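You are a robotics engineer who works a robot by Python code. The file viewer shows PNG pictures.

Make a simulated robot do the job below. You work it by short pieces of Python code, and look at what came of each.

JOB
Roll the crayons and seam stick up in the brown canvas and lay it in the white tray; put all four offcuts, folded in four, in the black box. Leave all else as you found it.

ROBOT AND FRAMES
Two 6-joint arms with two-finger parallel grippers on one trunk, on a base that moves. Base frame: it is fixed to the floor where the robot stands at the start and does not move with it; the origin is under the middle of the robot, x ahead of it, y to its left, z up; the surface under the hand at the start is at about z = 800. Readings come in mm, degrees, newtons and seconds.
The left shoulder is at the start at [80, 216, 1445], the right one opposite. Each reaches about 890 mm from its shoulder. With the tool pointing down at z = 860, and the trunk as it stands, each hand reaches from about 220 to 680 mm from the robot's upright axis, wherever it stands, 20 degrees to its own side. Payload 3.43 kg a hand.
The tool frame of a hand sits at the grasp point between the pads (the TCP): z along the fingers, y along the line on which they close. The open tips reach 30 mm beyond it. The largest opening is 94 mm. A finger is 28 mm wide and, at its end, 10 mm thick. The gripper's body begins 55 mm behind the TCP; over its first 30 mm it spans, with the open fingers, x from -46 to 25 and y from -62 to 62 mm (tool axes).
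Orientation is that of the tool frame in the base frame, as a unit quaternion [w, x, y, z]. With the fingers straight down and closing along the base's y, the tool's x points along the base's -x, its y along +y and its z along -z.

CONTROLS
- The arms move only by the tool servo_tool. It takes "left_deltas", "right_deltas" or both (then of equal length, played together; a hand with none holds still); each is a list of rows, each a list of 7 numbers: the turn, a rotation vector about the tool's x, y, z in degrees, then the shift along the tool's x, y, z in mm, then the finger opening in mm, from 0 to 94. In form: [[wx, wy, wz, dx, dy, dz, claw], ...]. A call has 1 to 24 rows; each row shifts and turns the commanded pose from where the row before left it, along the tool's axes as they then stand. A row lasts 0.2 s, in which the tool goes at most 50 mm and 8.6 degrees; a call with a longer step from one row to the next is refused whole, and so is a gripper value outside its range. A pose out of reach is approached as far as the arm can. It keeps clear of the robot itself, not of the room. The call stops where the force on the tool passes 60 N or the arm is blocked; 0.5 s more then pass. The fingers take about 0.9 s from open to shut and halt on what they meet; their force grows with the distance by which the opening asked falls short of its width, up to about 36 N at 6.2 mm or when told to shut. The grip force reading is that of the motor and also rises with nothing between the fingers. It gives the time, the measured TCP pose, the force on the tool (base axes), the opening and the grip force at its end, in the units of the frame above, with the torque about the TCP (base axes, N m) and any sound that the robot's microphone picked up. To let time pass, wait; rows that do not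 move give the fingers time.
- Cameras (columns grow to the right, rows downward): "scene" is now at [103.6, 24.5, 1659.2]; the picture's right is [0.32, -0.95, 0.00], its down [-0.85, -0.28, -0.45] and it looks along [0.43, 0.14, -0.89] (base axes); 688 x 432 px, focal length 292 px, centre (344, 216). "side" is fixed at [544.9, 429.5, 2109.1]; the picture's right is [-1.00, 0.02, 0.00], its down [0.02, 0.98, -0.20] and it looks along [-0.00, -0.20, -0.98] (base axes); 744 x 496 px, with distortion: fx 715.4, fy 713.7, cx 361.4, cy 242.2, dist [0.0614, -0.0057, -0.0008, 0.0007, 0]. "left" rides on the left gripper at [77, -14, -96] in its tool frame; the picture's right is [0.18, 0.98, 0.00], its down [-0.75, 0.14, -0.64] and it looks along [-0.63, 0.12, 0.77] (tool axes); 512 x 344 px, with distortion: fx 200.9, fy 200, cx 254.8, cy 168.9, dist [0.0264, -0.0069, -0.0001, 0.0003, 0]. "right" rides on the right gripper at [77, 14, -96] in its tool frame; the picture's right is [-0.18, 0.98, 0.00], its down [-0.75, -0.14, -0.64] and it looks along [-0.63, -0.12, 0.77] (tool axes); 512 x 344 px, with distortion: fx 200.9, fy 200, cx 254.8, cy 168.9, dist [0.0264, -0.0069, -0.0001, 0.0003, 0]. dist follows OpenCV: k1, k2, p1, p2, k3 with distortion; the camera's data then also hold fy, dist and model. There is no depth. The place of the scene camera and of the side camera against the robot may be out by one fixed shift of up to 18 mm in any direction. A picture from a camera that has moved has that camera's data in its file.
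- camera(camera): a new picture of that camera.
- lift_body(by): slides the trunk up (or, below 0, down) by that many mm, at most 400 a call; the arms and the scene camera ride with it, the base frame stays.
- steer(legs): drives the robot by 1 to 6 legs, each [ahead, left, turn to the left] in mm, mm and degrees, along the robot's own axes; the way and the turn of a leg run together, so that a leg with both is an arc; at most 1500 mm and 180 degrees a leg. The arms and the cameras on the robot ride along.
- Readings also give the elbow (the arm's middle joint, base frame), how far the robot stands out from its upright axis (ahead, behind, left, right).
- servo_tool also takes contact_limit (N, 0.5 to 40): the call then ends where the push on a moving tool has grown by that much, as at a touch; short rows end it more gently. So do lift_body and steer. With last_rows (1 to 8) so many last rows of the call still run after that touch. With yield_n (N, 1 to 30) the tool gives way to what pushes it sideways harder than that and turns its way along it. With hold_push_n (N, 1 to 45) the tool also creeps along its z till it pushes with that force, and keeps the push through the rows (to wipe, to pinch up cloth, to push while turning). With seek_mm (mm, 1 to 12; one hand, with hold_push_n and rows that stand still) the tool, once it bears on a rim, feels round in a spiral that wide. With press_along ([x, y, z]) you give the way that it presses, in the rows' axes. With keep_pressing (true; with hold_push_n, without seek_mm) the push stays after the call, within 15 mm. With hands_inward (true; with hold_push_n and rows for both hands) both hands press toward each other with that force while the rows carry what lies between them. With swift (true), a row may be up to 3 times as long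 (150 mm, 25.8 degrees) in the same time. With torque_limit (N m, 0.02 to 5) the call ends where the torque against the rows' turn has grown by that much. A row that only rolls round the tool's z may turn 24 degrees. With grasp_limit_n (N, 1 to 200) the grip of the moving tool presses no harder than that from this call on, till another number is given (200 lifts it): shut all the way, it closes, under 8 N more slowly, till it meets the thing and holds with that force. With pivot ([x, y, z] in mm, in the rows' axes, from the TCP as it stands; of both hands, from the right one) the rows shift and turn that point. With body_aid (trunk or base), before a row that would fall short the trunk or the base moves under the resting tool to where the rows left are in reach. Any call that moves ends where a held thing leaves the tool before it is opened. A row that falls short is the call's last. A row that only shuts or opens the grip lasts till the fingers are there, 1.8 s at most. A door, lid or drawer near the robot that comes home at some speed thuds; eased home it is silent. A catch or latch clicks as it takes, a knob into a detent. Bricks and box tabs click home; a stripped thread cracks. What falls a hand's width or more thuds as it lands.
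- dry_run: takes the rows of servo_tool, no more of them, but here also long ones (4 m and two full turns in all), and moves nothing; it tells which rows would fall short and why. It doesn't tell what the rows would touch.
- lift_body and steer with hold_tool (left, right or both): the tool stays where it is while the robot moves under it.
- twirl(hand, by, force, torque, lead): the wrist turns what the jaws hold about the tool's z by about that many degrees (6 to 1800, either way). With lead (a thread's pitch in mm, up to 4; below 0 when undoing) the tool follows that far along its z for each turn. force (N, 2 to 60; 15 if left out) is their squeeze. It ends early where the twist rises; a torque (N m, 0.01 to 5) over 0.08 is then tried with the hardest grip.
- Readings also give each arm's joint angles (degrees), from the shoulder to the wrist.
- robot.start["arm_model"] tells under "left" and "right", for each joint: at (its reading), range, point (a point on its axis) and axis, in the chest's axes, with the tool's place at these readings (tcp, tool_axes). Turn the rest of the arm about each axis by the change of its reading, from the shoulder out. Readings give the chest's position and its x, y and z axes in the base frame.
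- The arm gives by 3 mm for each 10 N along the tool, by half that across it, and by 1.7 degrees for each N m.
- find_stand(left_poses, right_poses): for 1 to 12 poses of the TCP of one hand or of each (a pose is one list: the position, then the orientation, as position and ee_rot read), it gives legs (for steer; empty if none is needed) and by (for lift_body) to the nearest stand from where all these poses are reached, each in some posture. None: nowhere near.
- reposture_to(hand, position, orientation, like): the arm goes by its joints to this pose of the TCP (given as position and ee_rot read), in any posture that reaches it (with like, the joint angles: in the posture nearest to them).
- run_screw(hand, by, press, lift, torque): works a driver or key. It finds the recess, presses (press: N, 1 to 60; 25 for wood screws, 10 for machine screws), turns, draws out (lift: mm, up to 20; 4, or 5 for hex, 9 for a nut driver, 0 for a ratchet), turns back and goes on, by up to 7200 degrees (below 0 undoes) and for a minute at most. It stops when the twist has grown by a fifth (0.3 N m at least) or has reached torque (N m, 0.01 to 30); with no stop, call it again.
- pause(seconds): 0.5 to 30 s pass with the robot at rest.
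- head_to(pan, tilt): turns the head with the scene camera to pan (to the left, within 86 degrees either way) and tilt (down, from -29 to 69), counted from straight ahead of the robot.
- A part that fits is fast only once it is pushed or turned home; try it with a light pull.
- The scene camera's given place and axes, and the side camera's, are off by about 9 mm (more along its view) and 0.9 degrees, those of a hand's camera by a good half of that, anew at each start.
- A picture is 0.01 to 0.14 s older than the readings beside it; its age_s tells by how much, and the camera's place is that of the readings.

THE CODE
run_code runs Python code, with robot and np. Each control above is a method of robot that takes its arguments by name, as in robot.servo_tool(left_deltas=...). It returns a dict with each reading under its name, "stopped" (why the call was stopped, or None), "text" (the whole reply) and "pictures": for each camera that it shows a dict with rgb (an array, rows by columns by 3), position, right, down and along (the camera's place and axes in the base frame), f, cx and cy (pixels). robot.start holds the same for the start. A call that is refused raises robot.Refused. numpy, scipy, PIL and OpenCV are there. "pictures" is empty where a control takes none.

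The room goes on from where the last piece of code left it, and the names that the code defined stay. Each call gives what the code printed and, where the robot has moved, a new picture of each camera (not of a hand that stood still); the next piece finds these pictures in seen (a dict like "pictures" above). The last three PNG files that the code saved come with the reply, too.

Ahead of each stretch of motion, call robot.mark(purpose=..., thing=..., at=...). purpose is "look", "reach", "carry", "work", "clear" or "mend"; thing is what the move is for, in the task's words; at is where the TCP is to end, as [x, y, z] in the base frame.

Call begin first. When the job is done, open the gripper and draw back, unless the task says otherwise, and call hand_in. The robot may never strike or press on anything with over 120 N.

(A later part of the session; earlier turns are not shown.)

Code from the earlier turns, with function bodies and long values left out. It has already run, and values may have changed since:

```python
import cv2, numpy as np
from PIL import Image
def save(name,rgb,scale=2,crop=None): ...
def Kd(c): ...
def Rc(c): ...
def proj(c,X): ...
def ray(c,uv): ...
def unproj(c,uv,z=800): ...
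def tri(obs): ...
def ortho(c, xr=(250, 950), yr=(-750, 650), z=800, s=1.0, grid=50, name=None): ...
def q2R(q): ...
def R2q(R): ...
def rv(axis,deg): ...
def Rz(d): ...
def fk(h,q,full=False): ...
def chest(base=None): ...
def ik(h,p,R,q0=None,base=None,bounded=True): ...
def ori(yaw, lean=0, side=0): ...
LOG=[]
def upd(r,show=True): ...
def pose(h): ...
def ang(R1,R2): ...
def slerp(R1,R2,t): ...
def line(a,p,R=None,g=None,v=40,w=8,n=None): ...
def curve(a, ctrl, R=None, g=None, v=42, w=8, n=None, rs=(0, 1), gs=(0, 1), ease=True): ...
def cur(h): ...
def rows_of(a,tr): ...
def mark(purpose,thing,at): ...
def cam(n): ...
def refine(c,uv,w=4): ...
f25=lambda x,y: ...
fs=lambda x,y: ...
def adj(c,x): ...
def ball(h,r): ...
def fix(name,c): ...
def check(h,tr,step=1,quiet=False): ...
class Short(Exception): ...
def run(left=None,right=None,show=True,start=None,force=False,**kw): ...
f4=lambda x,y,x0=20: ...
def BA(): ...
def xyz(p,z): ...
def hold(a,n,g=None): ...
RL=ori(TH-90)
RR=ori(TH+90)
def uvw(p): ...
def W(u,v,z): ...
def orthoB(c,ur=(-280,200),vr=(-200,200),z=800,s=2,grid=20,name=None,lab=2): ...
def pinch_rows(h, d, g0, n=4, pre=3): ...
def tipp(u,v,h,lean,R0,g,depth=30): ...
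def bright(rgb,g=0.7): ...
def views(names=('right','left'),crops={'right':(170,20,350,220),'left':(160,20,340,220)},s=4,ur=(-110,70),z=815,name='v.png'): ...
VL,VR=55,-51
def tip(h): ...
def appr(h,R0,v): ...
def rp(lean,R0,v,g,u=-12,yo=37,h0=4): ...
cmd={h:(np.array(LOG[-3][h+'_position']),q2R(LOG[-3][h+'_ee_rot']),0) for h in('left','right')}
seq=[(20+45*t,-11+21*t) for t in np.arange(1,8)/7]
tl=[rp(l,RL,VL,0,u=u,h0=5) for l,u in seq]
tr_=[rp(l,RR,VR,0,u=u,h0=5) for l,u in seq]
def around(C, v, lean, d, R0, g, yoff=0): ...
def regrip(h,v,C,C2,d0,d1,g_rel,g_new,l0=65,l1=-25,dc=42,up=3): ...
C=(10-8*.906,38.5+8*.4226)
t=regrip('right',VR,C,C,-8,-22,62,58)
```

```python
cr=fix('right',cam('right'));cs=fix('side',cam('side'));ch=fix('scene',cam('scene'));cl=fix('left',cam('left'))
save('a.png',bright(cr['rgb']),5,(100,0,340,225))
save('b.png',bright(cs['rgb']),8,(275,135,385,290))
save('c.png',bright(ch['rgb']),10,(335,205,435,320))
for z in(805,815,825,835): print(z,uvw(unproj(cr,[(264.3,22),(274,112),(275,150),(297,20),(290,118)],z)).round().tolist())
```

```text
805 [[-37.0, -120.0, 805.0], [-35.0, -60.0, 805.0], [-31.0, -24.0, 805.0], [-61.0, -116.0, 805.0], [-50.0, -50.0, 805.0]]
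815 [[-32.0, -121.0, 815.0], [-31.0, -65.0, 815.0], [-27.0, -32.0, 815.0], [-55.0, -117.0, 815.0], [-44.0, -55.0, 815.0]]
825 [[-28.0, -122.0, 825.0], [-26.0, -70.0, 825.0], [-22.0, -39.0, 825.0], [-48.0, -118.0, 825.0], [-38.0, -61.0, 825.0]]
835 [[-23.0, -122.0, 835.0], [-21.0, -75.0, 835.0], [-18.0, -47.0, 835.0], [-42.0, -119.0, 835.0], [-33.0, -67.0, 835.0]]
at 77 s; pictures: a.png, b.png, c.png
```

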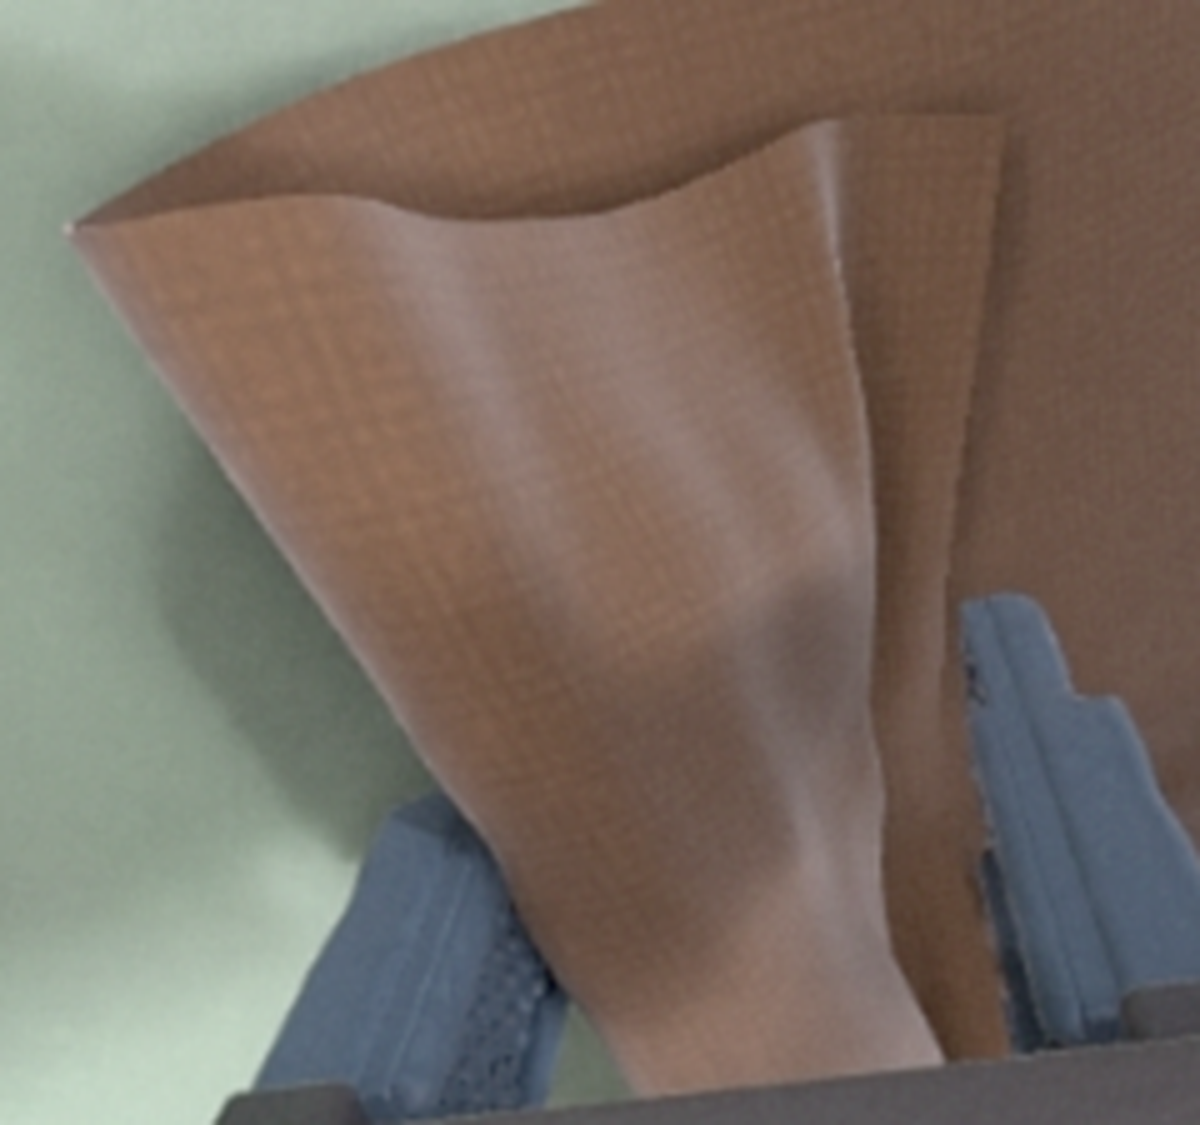

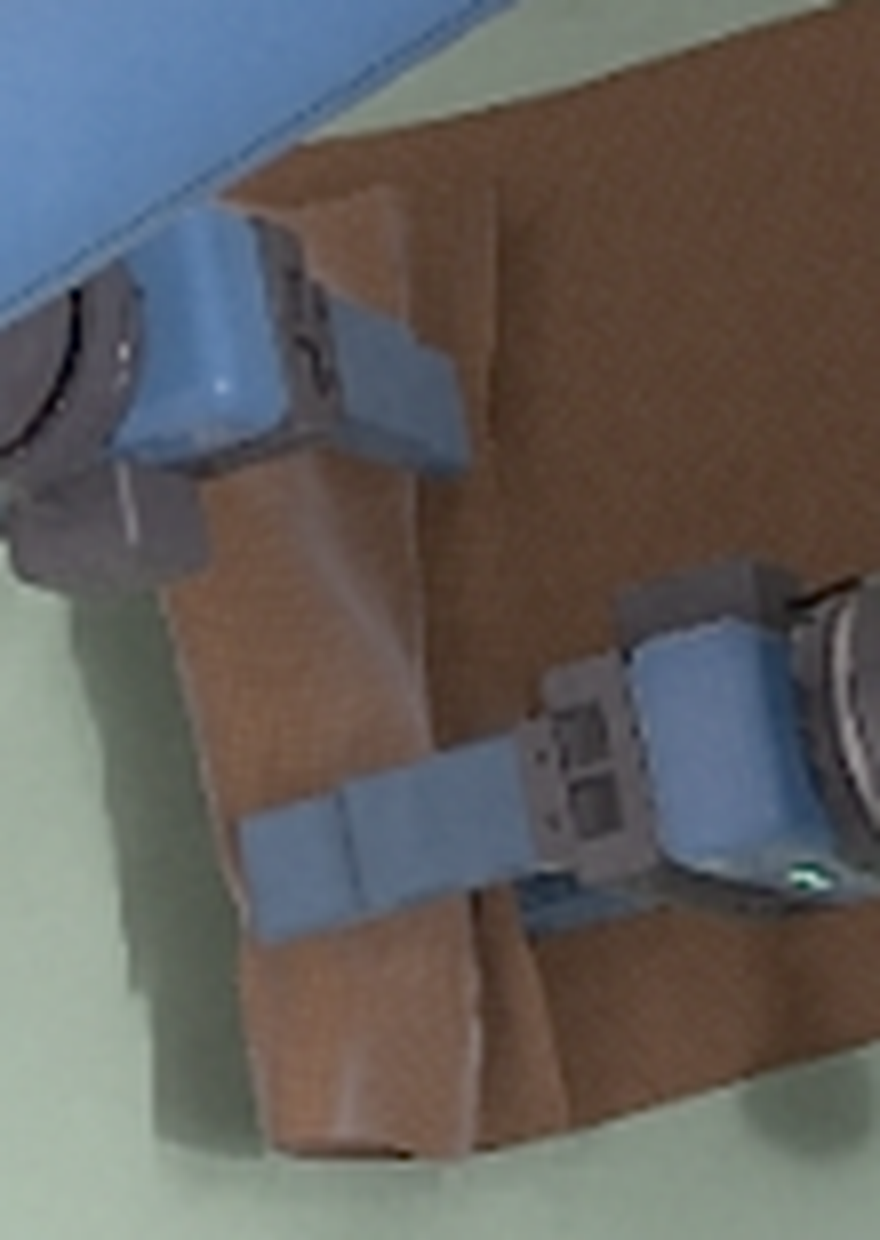

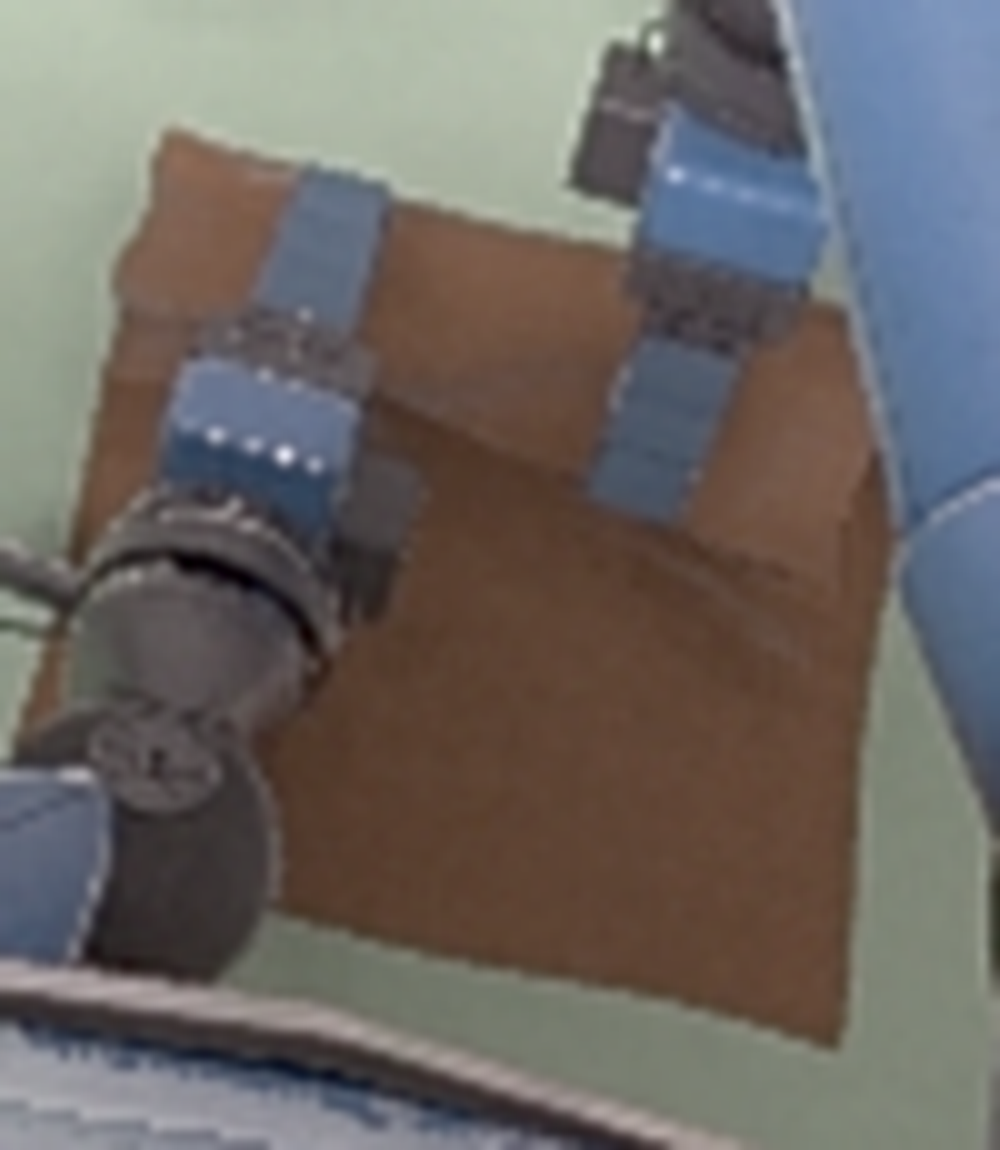

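```python
print(tip('right'),tip('left'))
tr_=[tipp(u,VR,h,l,RR,g) for u,h,l,g in[(-7,22,-19,66),(-7,21,-12,78),(-7,17,-6,88),(-6,11,0,94),(-6,5,0,94),(-6,3.2,0,94),(-5,3.2,0,86),(-3,3.2,0,78),(-1,3.2,0,71),(-1,3.2,0,71),(-1,3.2,0,71)]]
def lowtip(uf,hf,v,lean,R0,g):
    # pose from the place of the front (lower) pad's tip
    s,c=np.sin(np.radians(lean)),np.cos(np.radians(lean))
    return tipp(uf+g/2*c,v,hf+g/2*s,lean,R0,g)
a=cur('left');tl=hold(a,len(tr_)-1)
uf0=10-26*np.cos(np.radians(65));hf0=38.5-26*np.sin(np.radians(65));print(uf0,hf0)
tl+=[(lowtip(uf0,hf0,VL,65,RL,gg)[0],a[1],g) for gg,g in[(52,58),(55,66),(61,72),(68,74),(73,74)]]
for k in np.arange(1,10)/9:
    l=65*(1-k); tl.append(lowtip(uf0+(-37-uf0)*k**1.25,3.2+11.5*np.sin(np.radians(l)),VL,l,RL,74-2*k))
mark('mend','brown canvas, gather the slipped crayons',tl[-1][0])
run(tl,tr_)
views(crops={'right':(120,0,370,220),'left':(140,0,390,220)},s=3)
```

```text
[ -6.5 -51.3  22.6] [ 9.5 55.3 37.9]
-0.9880748052581847 14.9359975370471
t=83.5 stop=None
  left p=[597.  182.1 834. ] F=[-3.1  0.2  1. ] open=71.1 gf=0.1
  right p=[614.2  77.7 834.3] F=[-0.2  0.1  4. ] open=70.1 gf=0.0
   > left joints allow a turn about the tool's z of: [100.0, -150.0]
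   > right joints allow a turn about the tool's z of: [150.0, -100.0]
  err left [-0.3 -0.2  0.8] 0.8 deg
  err right [0.3 0.1 1.1] 0.3 deg
at 84 s; pictures: scene, right, left, side, v.png, o.png
```

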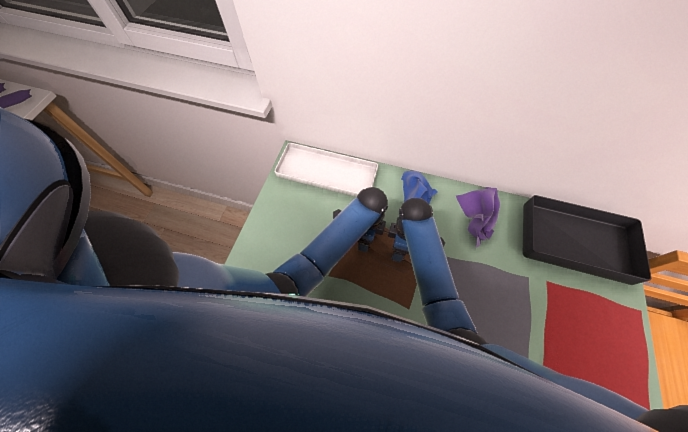

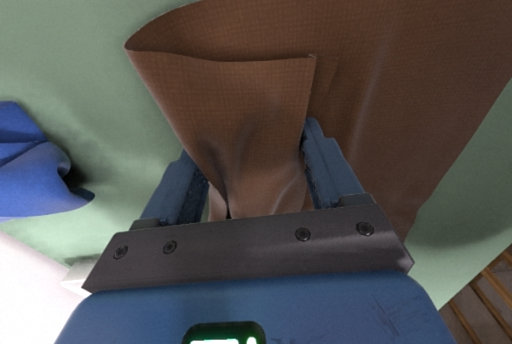

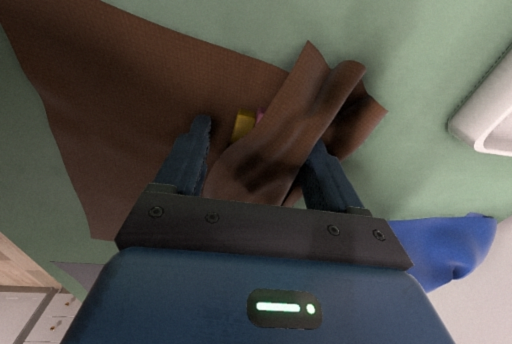

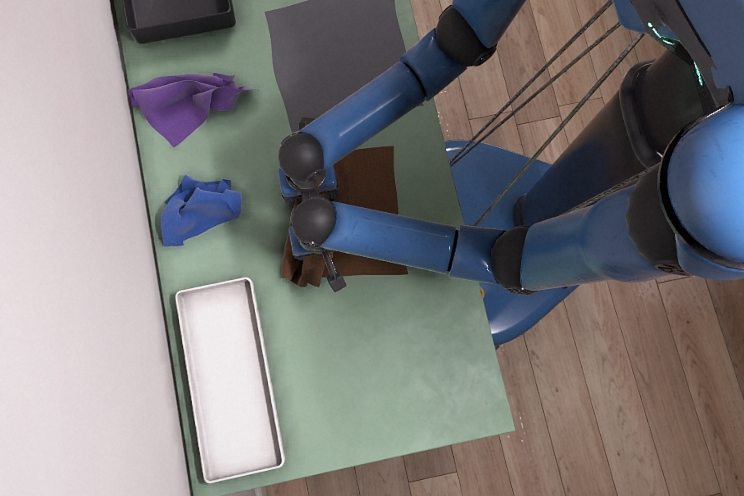

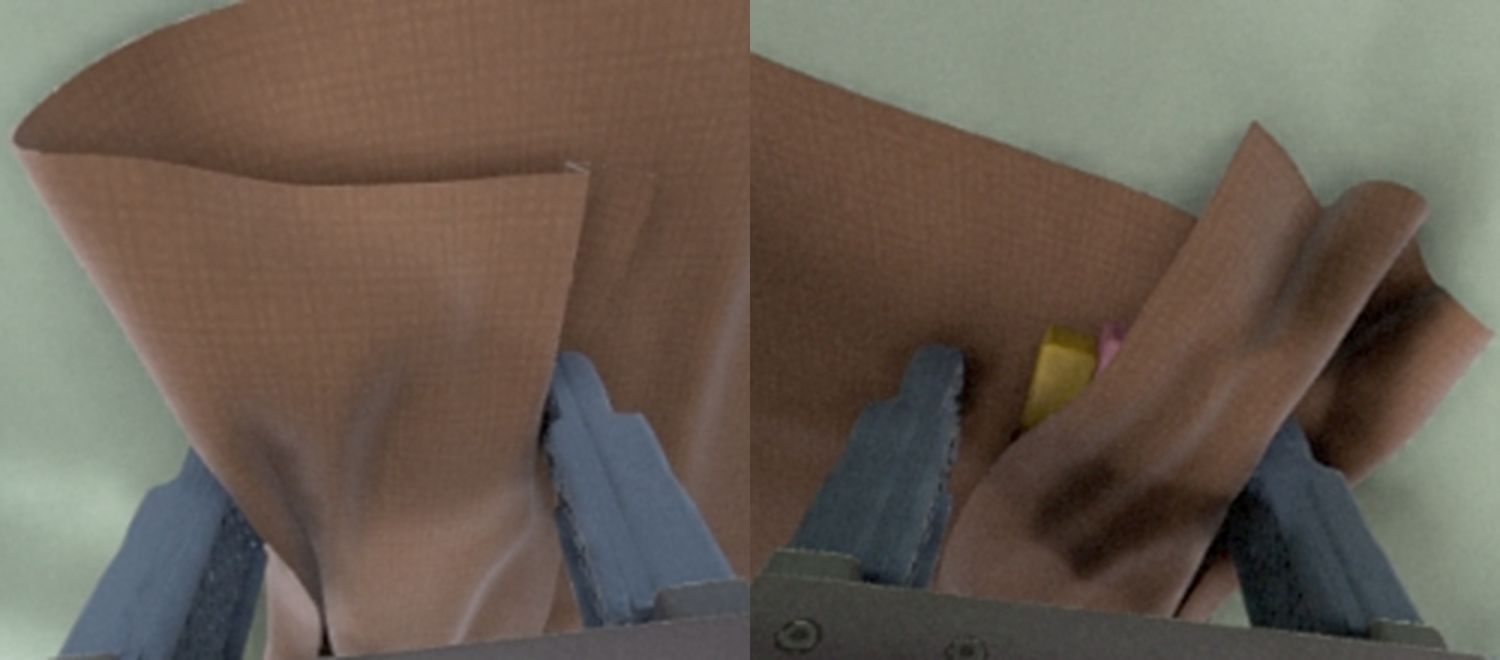

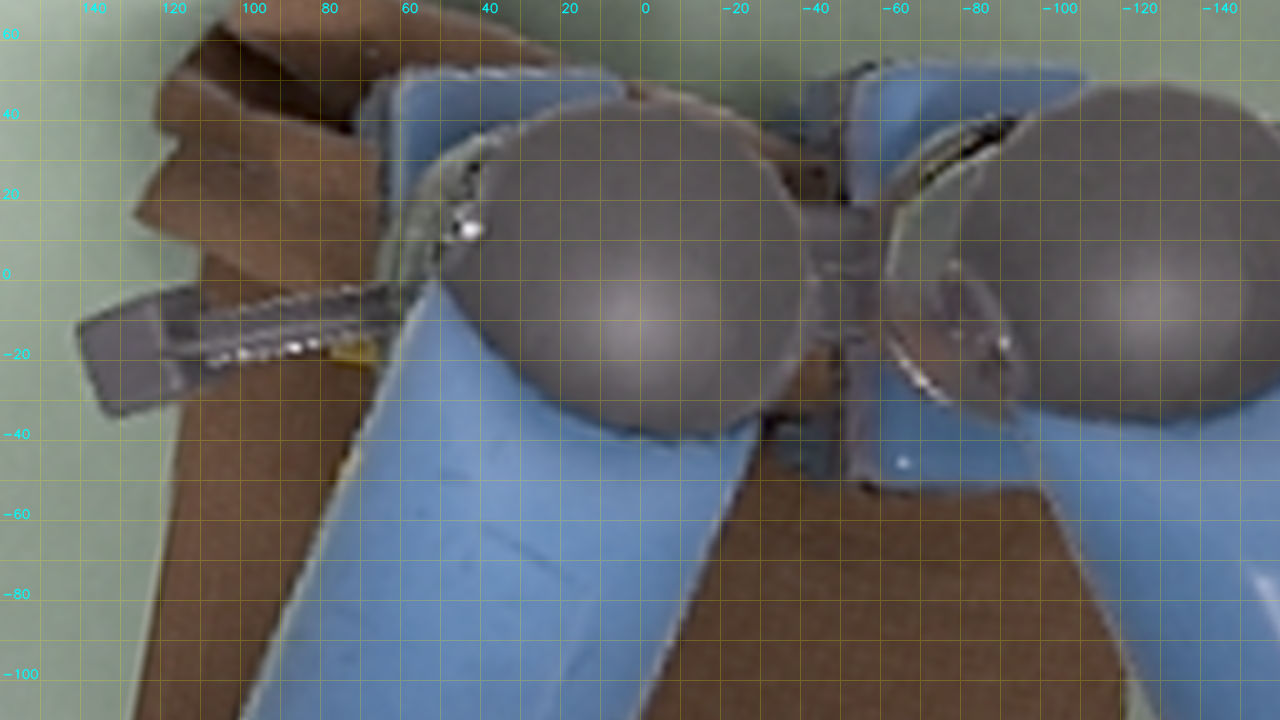

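```python
cr=fix('right',cam('right'));cs=fix('side',cam('side'));ch=fix('scene',cam('scene'));cl=fix('left',cam('left'))
save('a.png',bright(cl['rgb'],.6),6,(170,25,400,220))
save('b.png',bright(cr['rgb'],.6),5,(110,0,400,225))
save('c.png',bright(cs['rgb'],.6),7,(265,130,425,300))
print(uvw(unproj(cl,[(237,115),(255,116),(265,113),(231,141)],814)).round().tolist())
print(uvw(unproj(cl,[(388,111),(335,161),(366,68),(308,40)],806)).round().tolist())
```

```text
[[-20.0, 79.0, 814.0], [-8.0, 80.0, 814.0], [-2.0, 84.0, 814.0], [-21.0, 58.0, 814.0]]
[[84.0, 96.0, 806.0], [67.0, 48.0, 806.0], [54.0, 119.0, 806.0], [14.0, 126.0, 806.0]]
at 84 s; pictures: a.png, b.png, c.png
```

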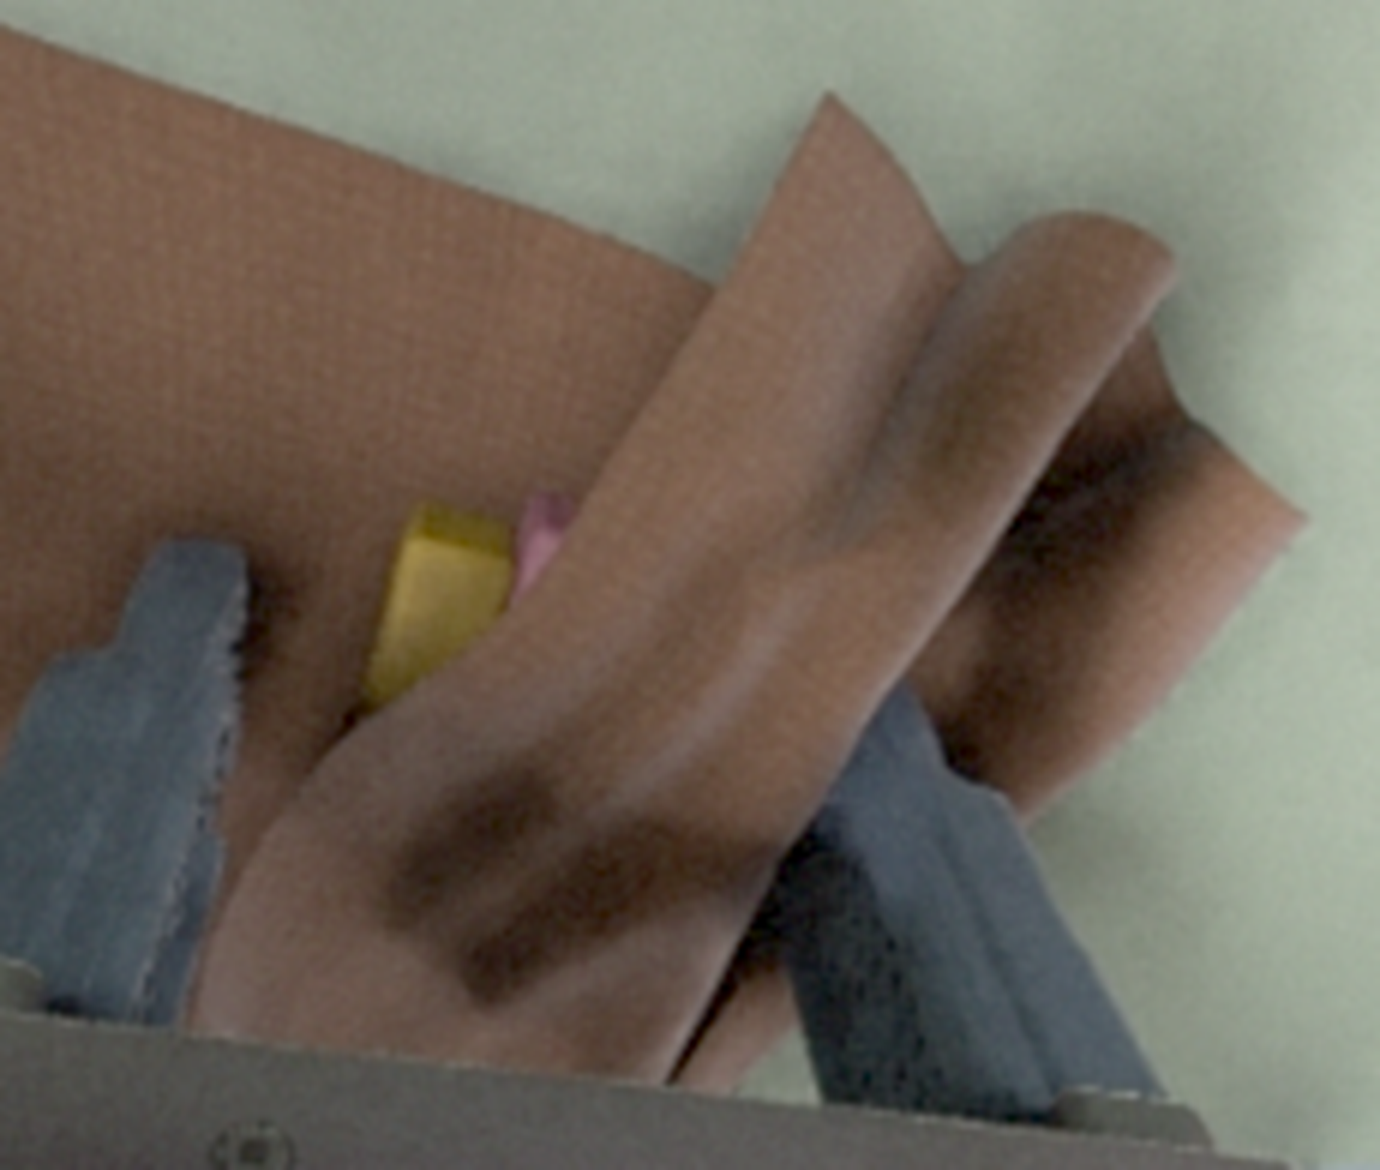

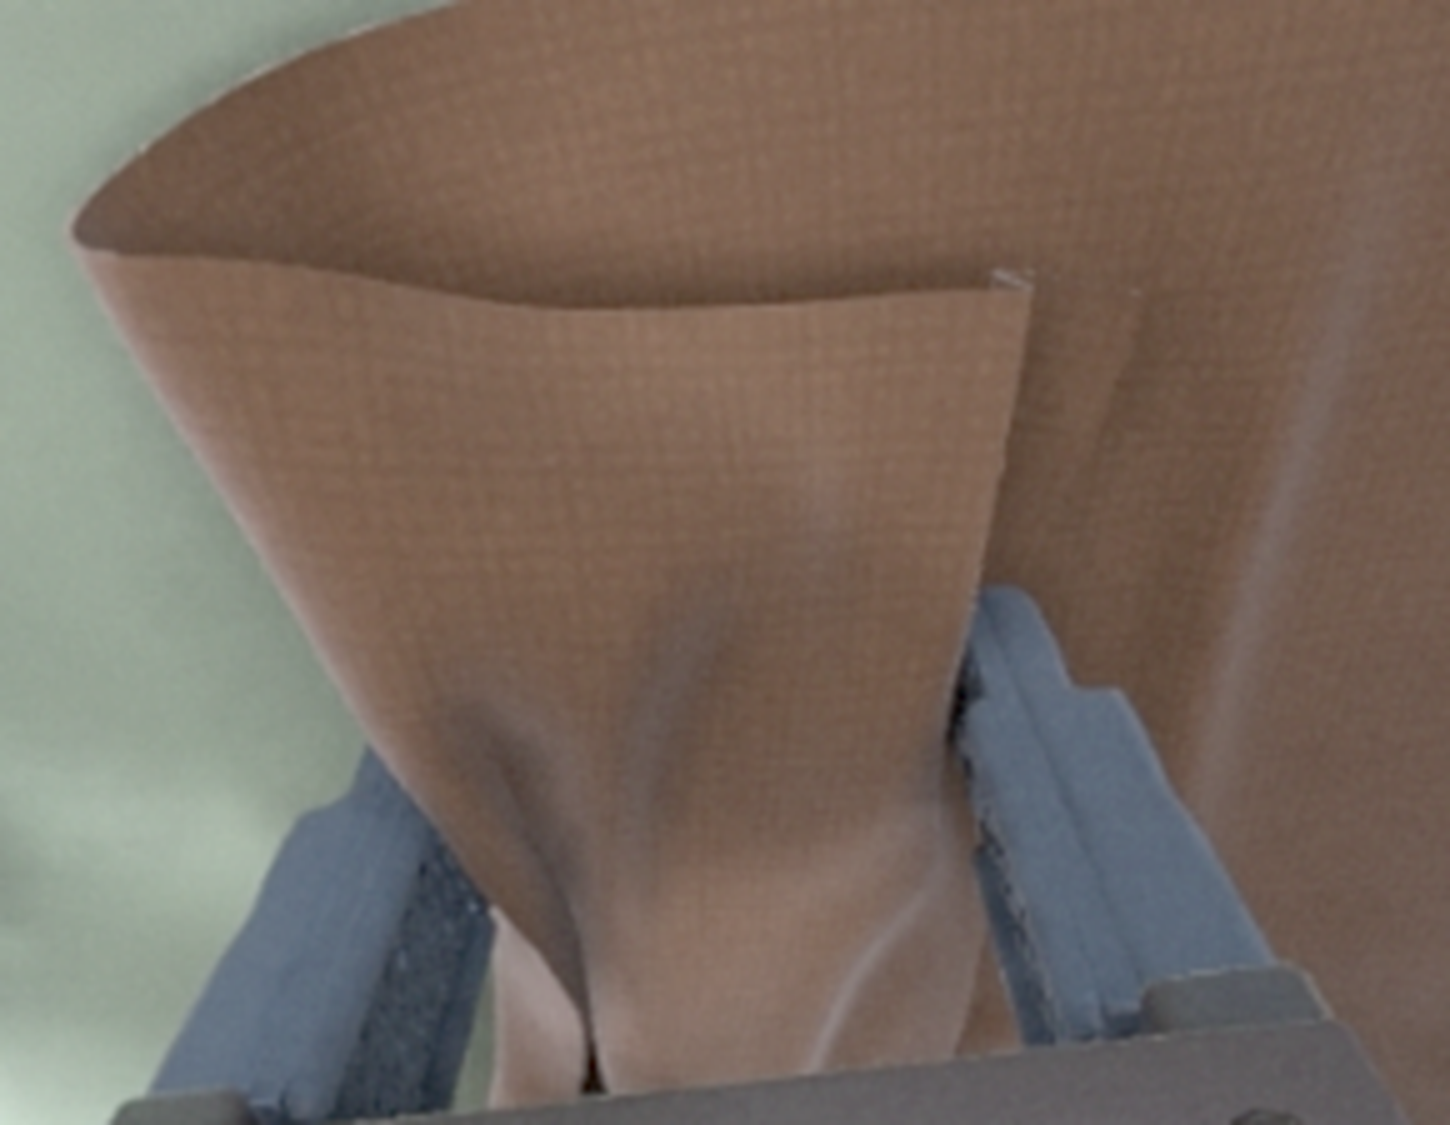

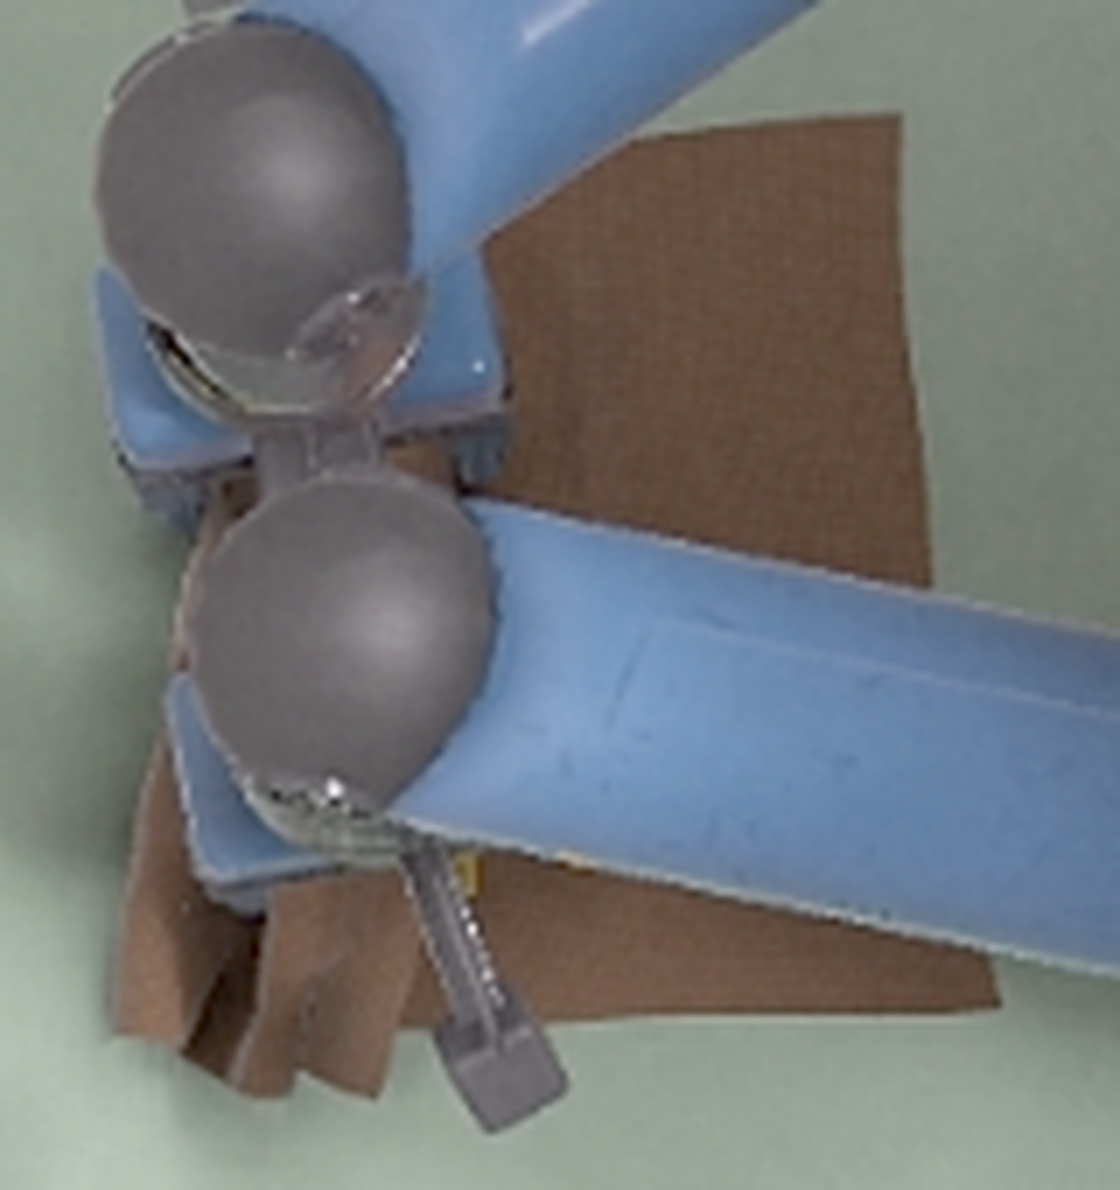

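```python
a=cur('left');tl=line(a,a[0]+[0,0,25],g=76,n=3);tl+=curve(tl[-1],[a[0]+[0,0,70],W(30,125,905)],RL,40,n=7,gs=(.4,1))
a=cur('right');tr_=line(a,a[0]+[0,0,25],g=82,n=3);tr_+=curve(tr_[-1],[a[0]+[0,0,70],W(0,-135,905)],RR,40,n=7,gs=(.4,1))
mark('mend','brown canvas',tl[-1][0])
run(tl,tr_)
views(crops={'right':(110,20,410,220),'left':(110,20,410,220)},s=2.6,ur=(-170,100))
```

```text
t=86.1 stop=None
  left p=[617.6 256.5 905. ] F=[-1.3 -0.3  0.8] open=48.3 gf=0.0
  right p=[627.9  -5.2 903.6] F=[0.2 1.4 1.1] open=62.9 gf=0.2
   > left joints allow a turn about the tool's z of: [90.0, -250.0]
   > right joints allow a turn about the tool's z of: [250.0, -90.0]
  err left [0.6 0.2 0. ] 0.2 deg
  err right [-0.1  0.  -1.4] 0.2 deg
at 87 s; pictures: scene, right, left, side, v.png, o.png
```

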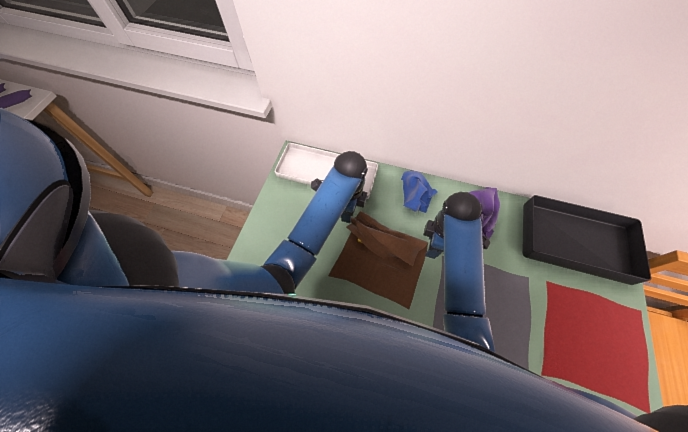

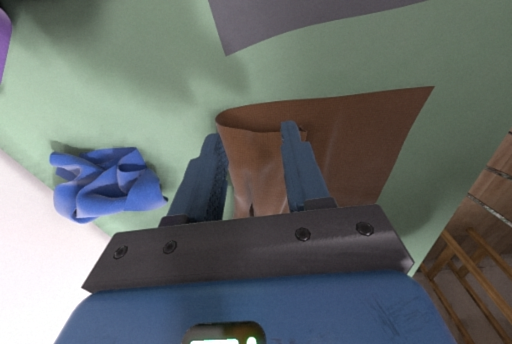

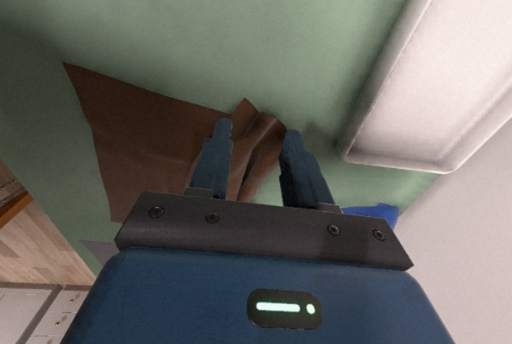

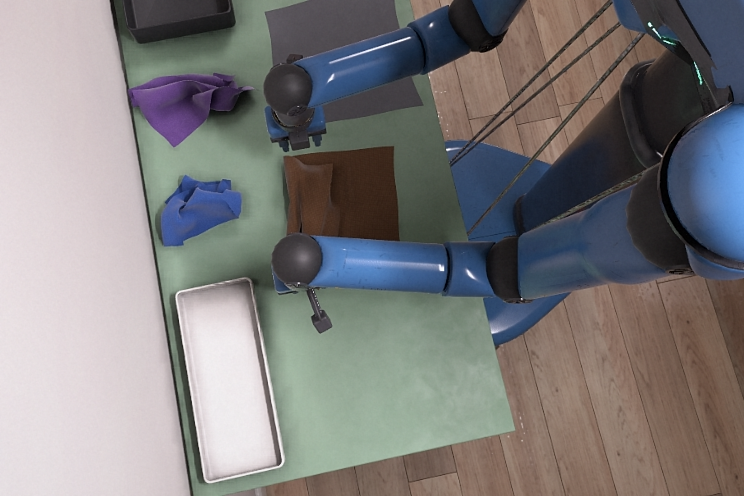

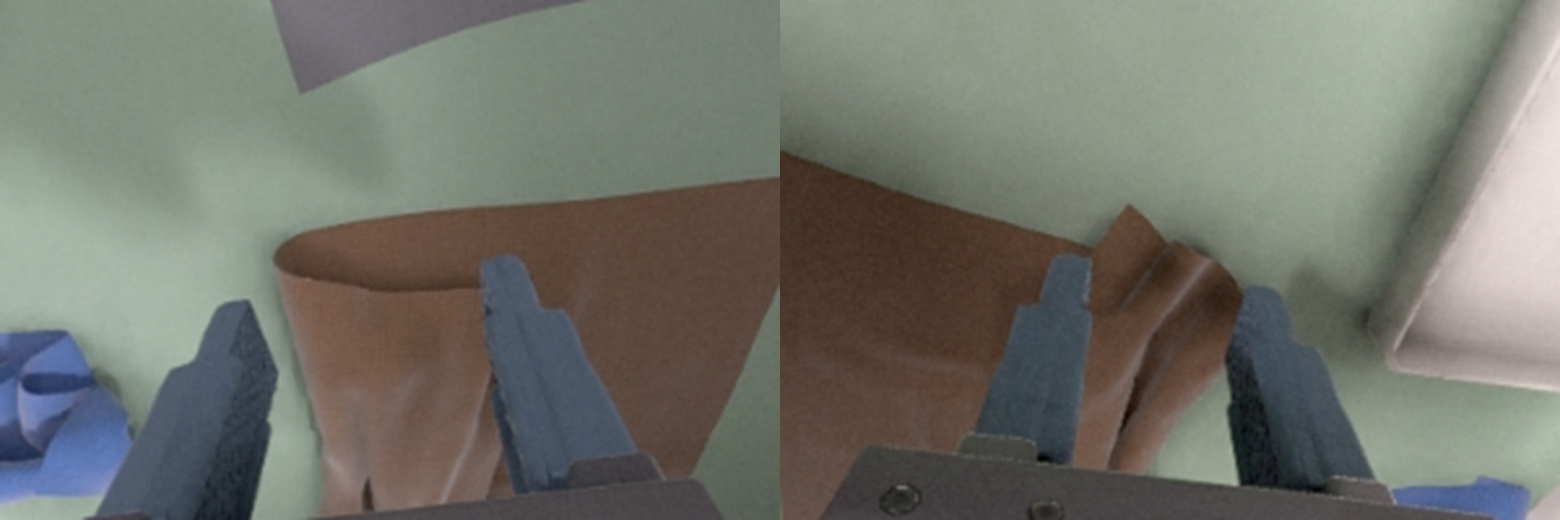

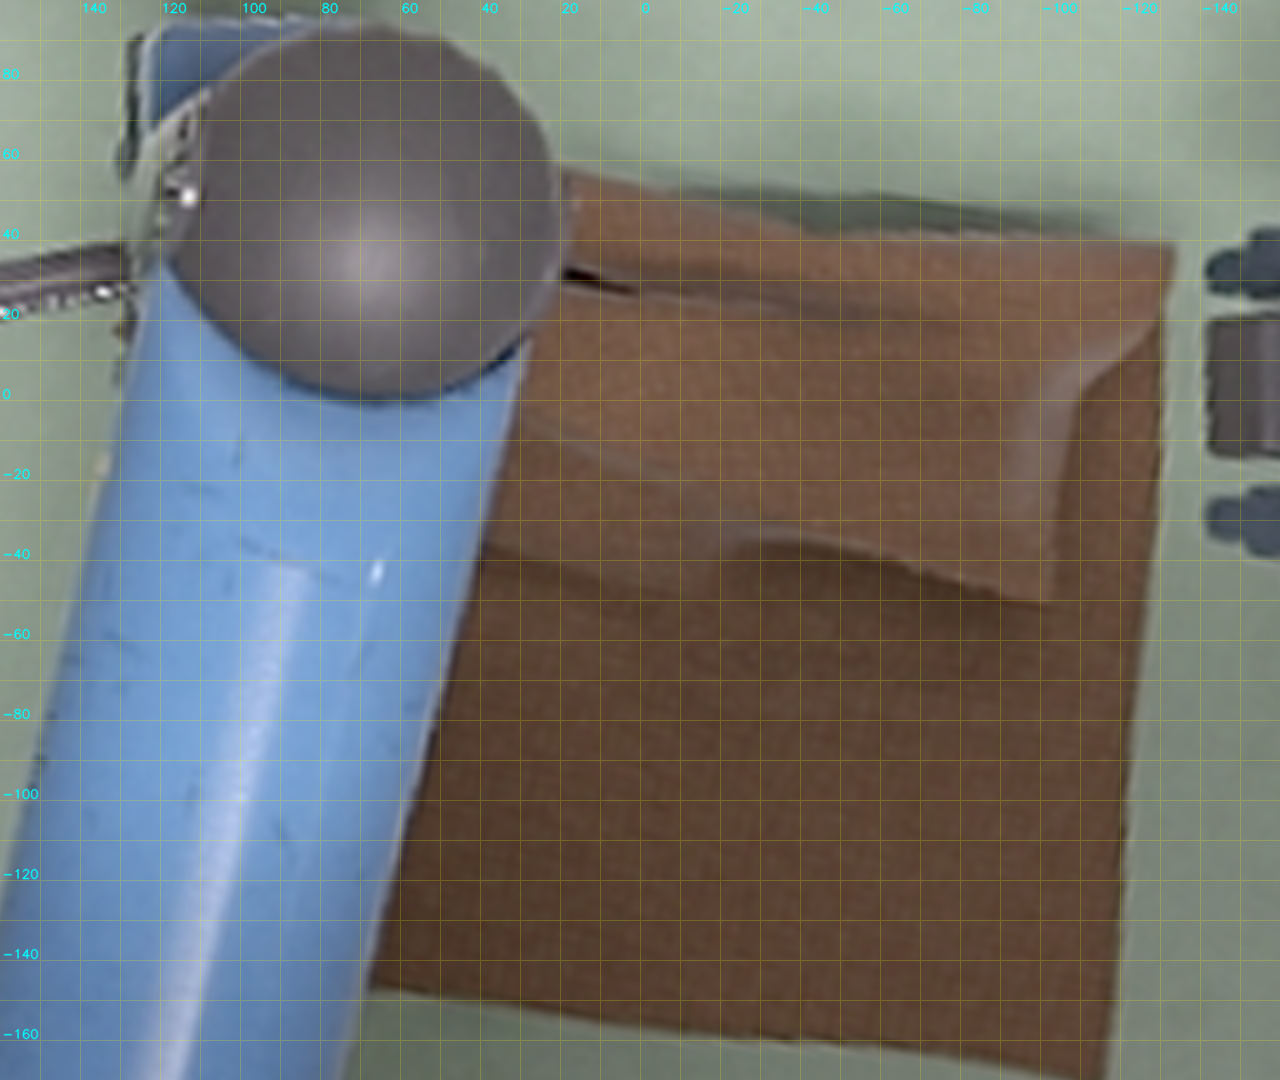

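```python
def fresh(k,g=.7):
    c=fix(k,cam(k));c['rgb']=bright(c['rgb'],g);return c
def maps(names,ur,vr=(-170,170),z=805,s=2.2,name='o.png'):
    Image.fromarray(np.hstack([orthoB(fresh(k),ur,vr,z=z,s=s,grid=10,lab=4) for k in names])).save(name)
maps(['scene','side'],(-290,170))
maps(['left','right'],(-200,120),name='o2.png')
```

```text
at 87 s; pictures: o.png, o2.png
```

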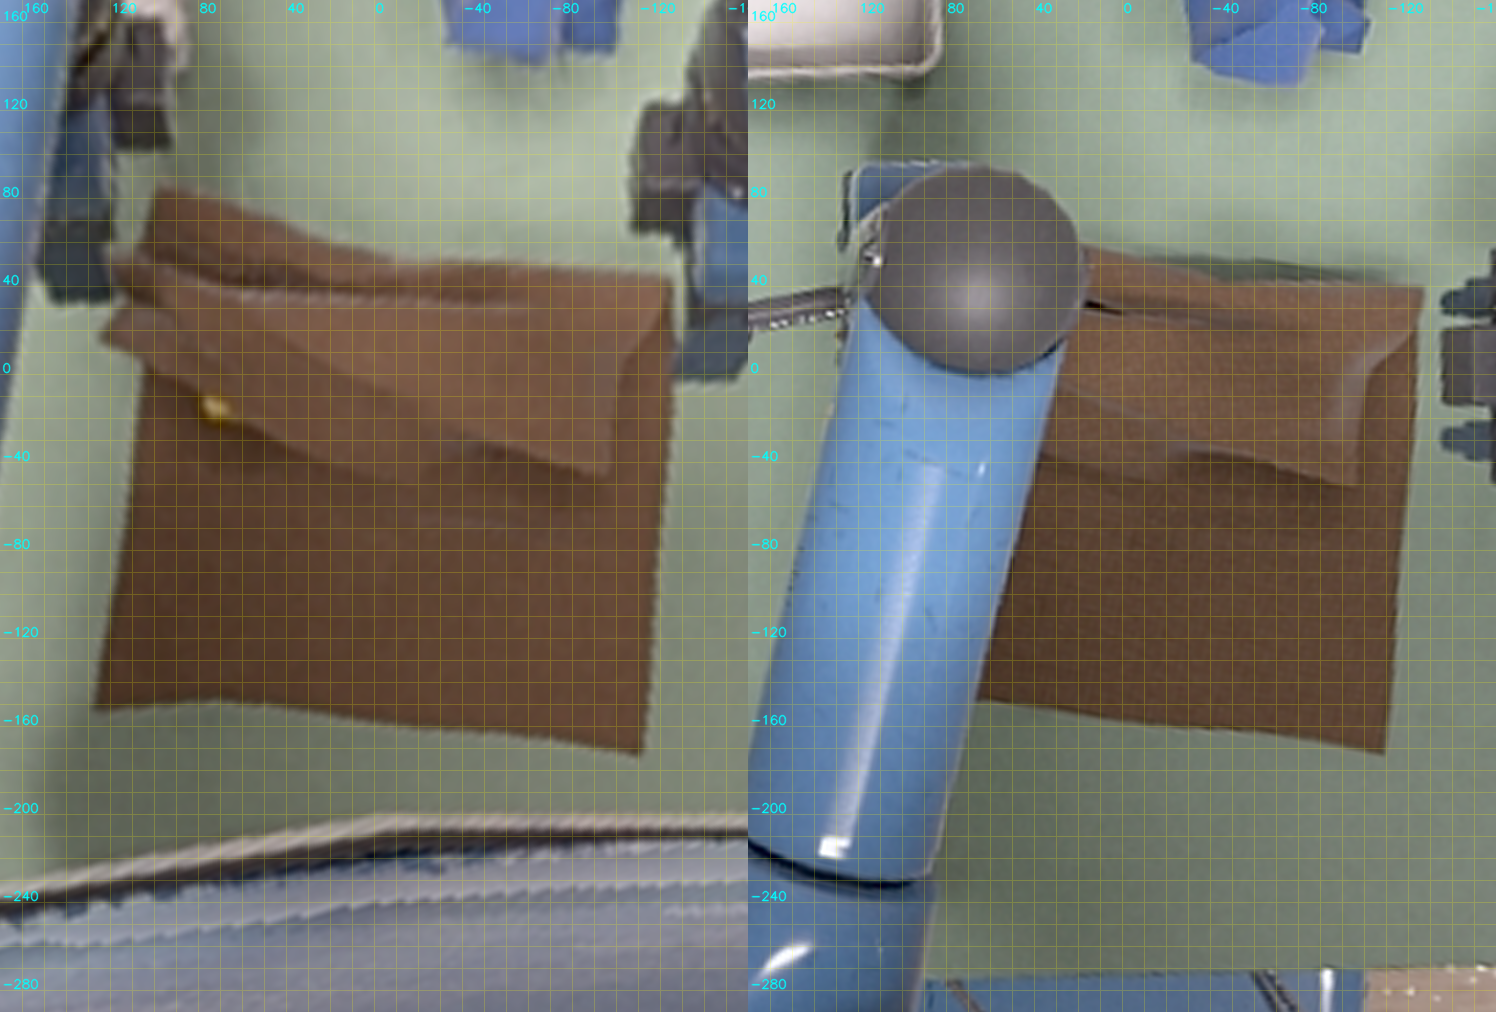

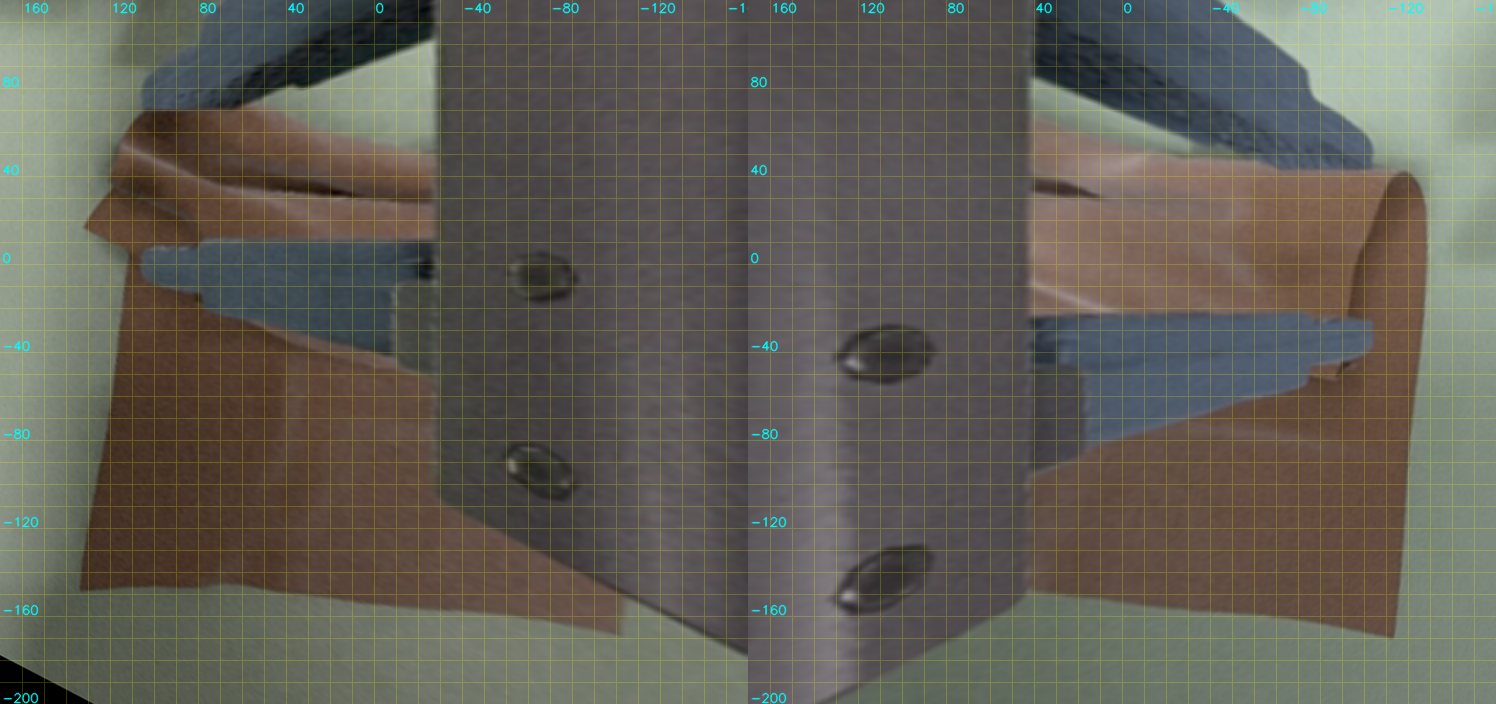

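```python
RL2=Rz(-5)@RL;RR2=Rz(-5)@RR
pl,pr=W(-120,85,833),W(-135,-75,833)
tl=curve(cur('left'),[W(-110,90,905),pl+[0,0,8]],RL2,24,n=8);tl+=line(tl[-1],pl,n=1)
tr_=curve(cur('right'),[W(-125,-85,905),pr+[0,0,8]],RR2,24,n=8);tr_+=line(tr_[-1],pr,n=1)
mark('mend','brown canvas, slide it nearer',W(-206,84,831))
run(tl,tr_,show=False)
a=cur('left');tl=hold(a,3)+curve(a,[xyz(W(-206,84,0),a[0][2])],RL,n=6)
a=cur('right');tr_=hold(a,3)+curve(a,[xyz(W(-207,-77,0),a[0][2])],RR,n=6)
run(tl,tr_,hold_push_n=5)
maps(['left','right'],(-290,60),name='o2.png')
```

```text
t=91.7 stop=None
  left p=[391.5 178.4 831.3] F=[-0.1 -0.5  5. ] open=23.2 gf=0.1
  right p=[414.8  20.4 831.2] F=[0.5 1.2 5.3] open=23.8 gf=0.0
   > left joints allow a turn about the tool's z of: [120.0, -220.0]
   > right joints allow a turn about the tool's z of: [220.0, -120.0]
  err left [ 1.2 -0.4 -1.6] 0.5 deg
  err right [ 0.3  0.7 -1.2] 0.3 deg
at 92 s; pictures: scene, right, left, side, o2.png
```

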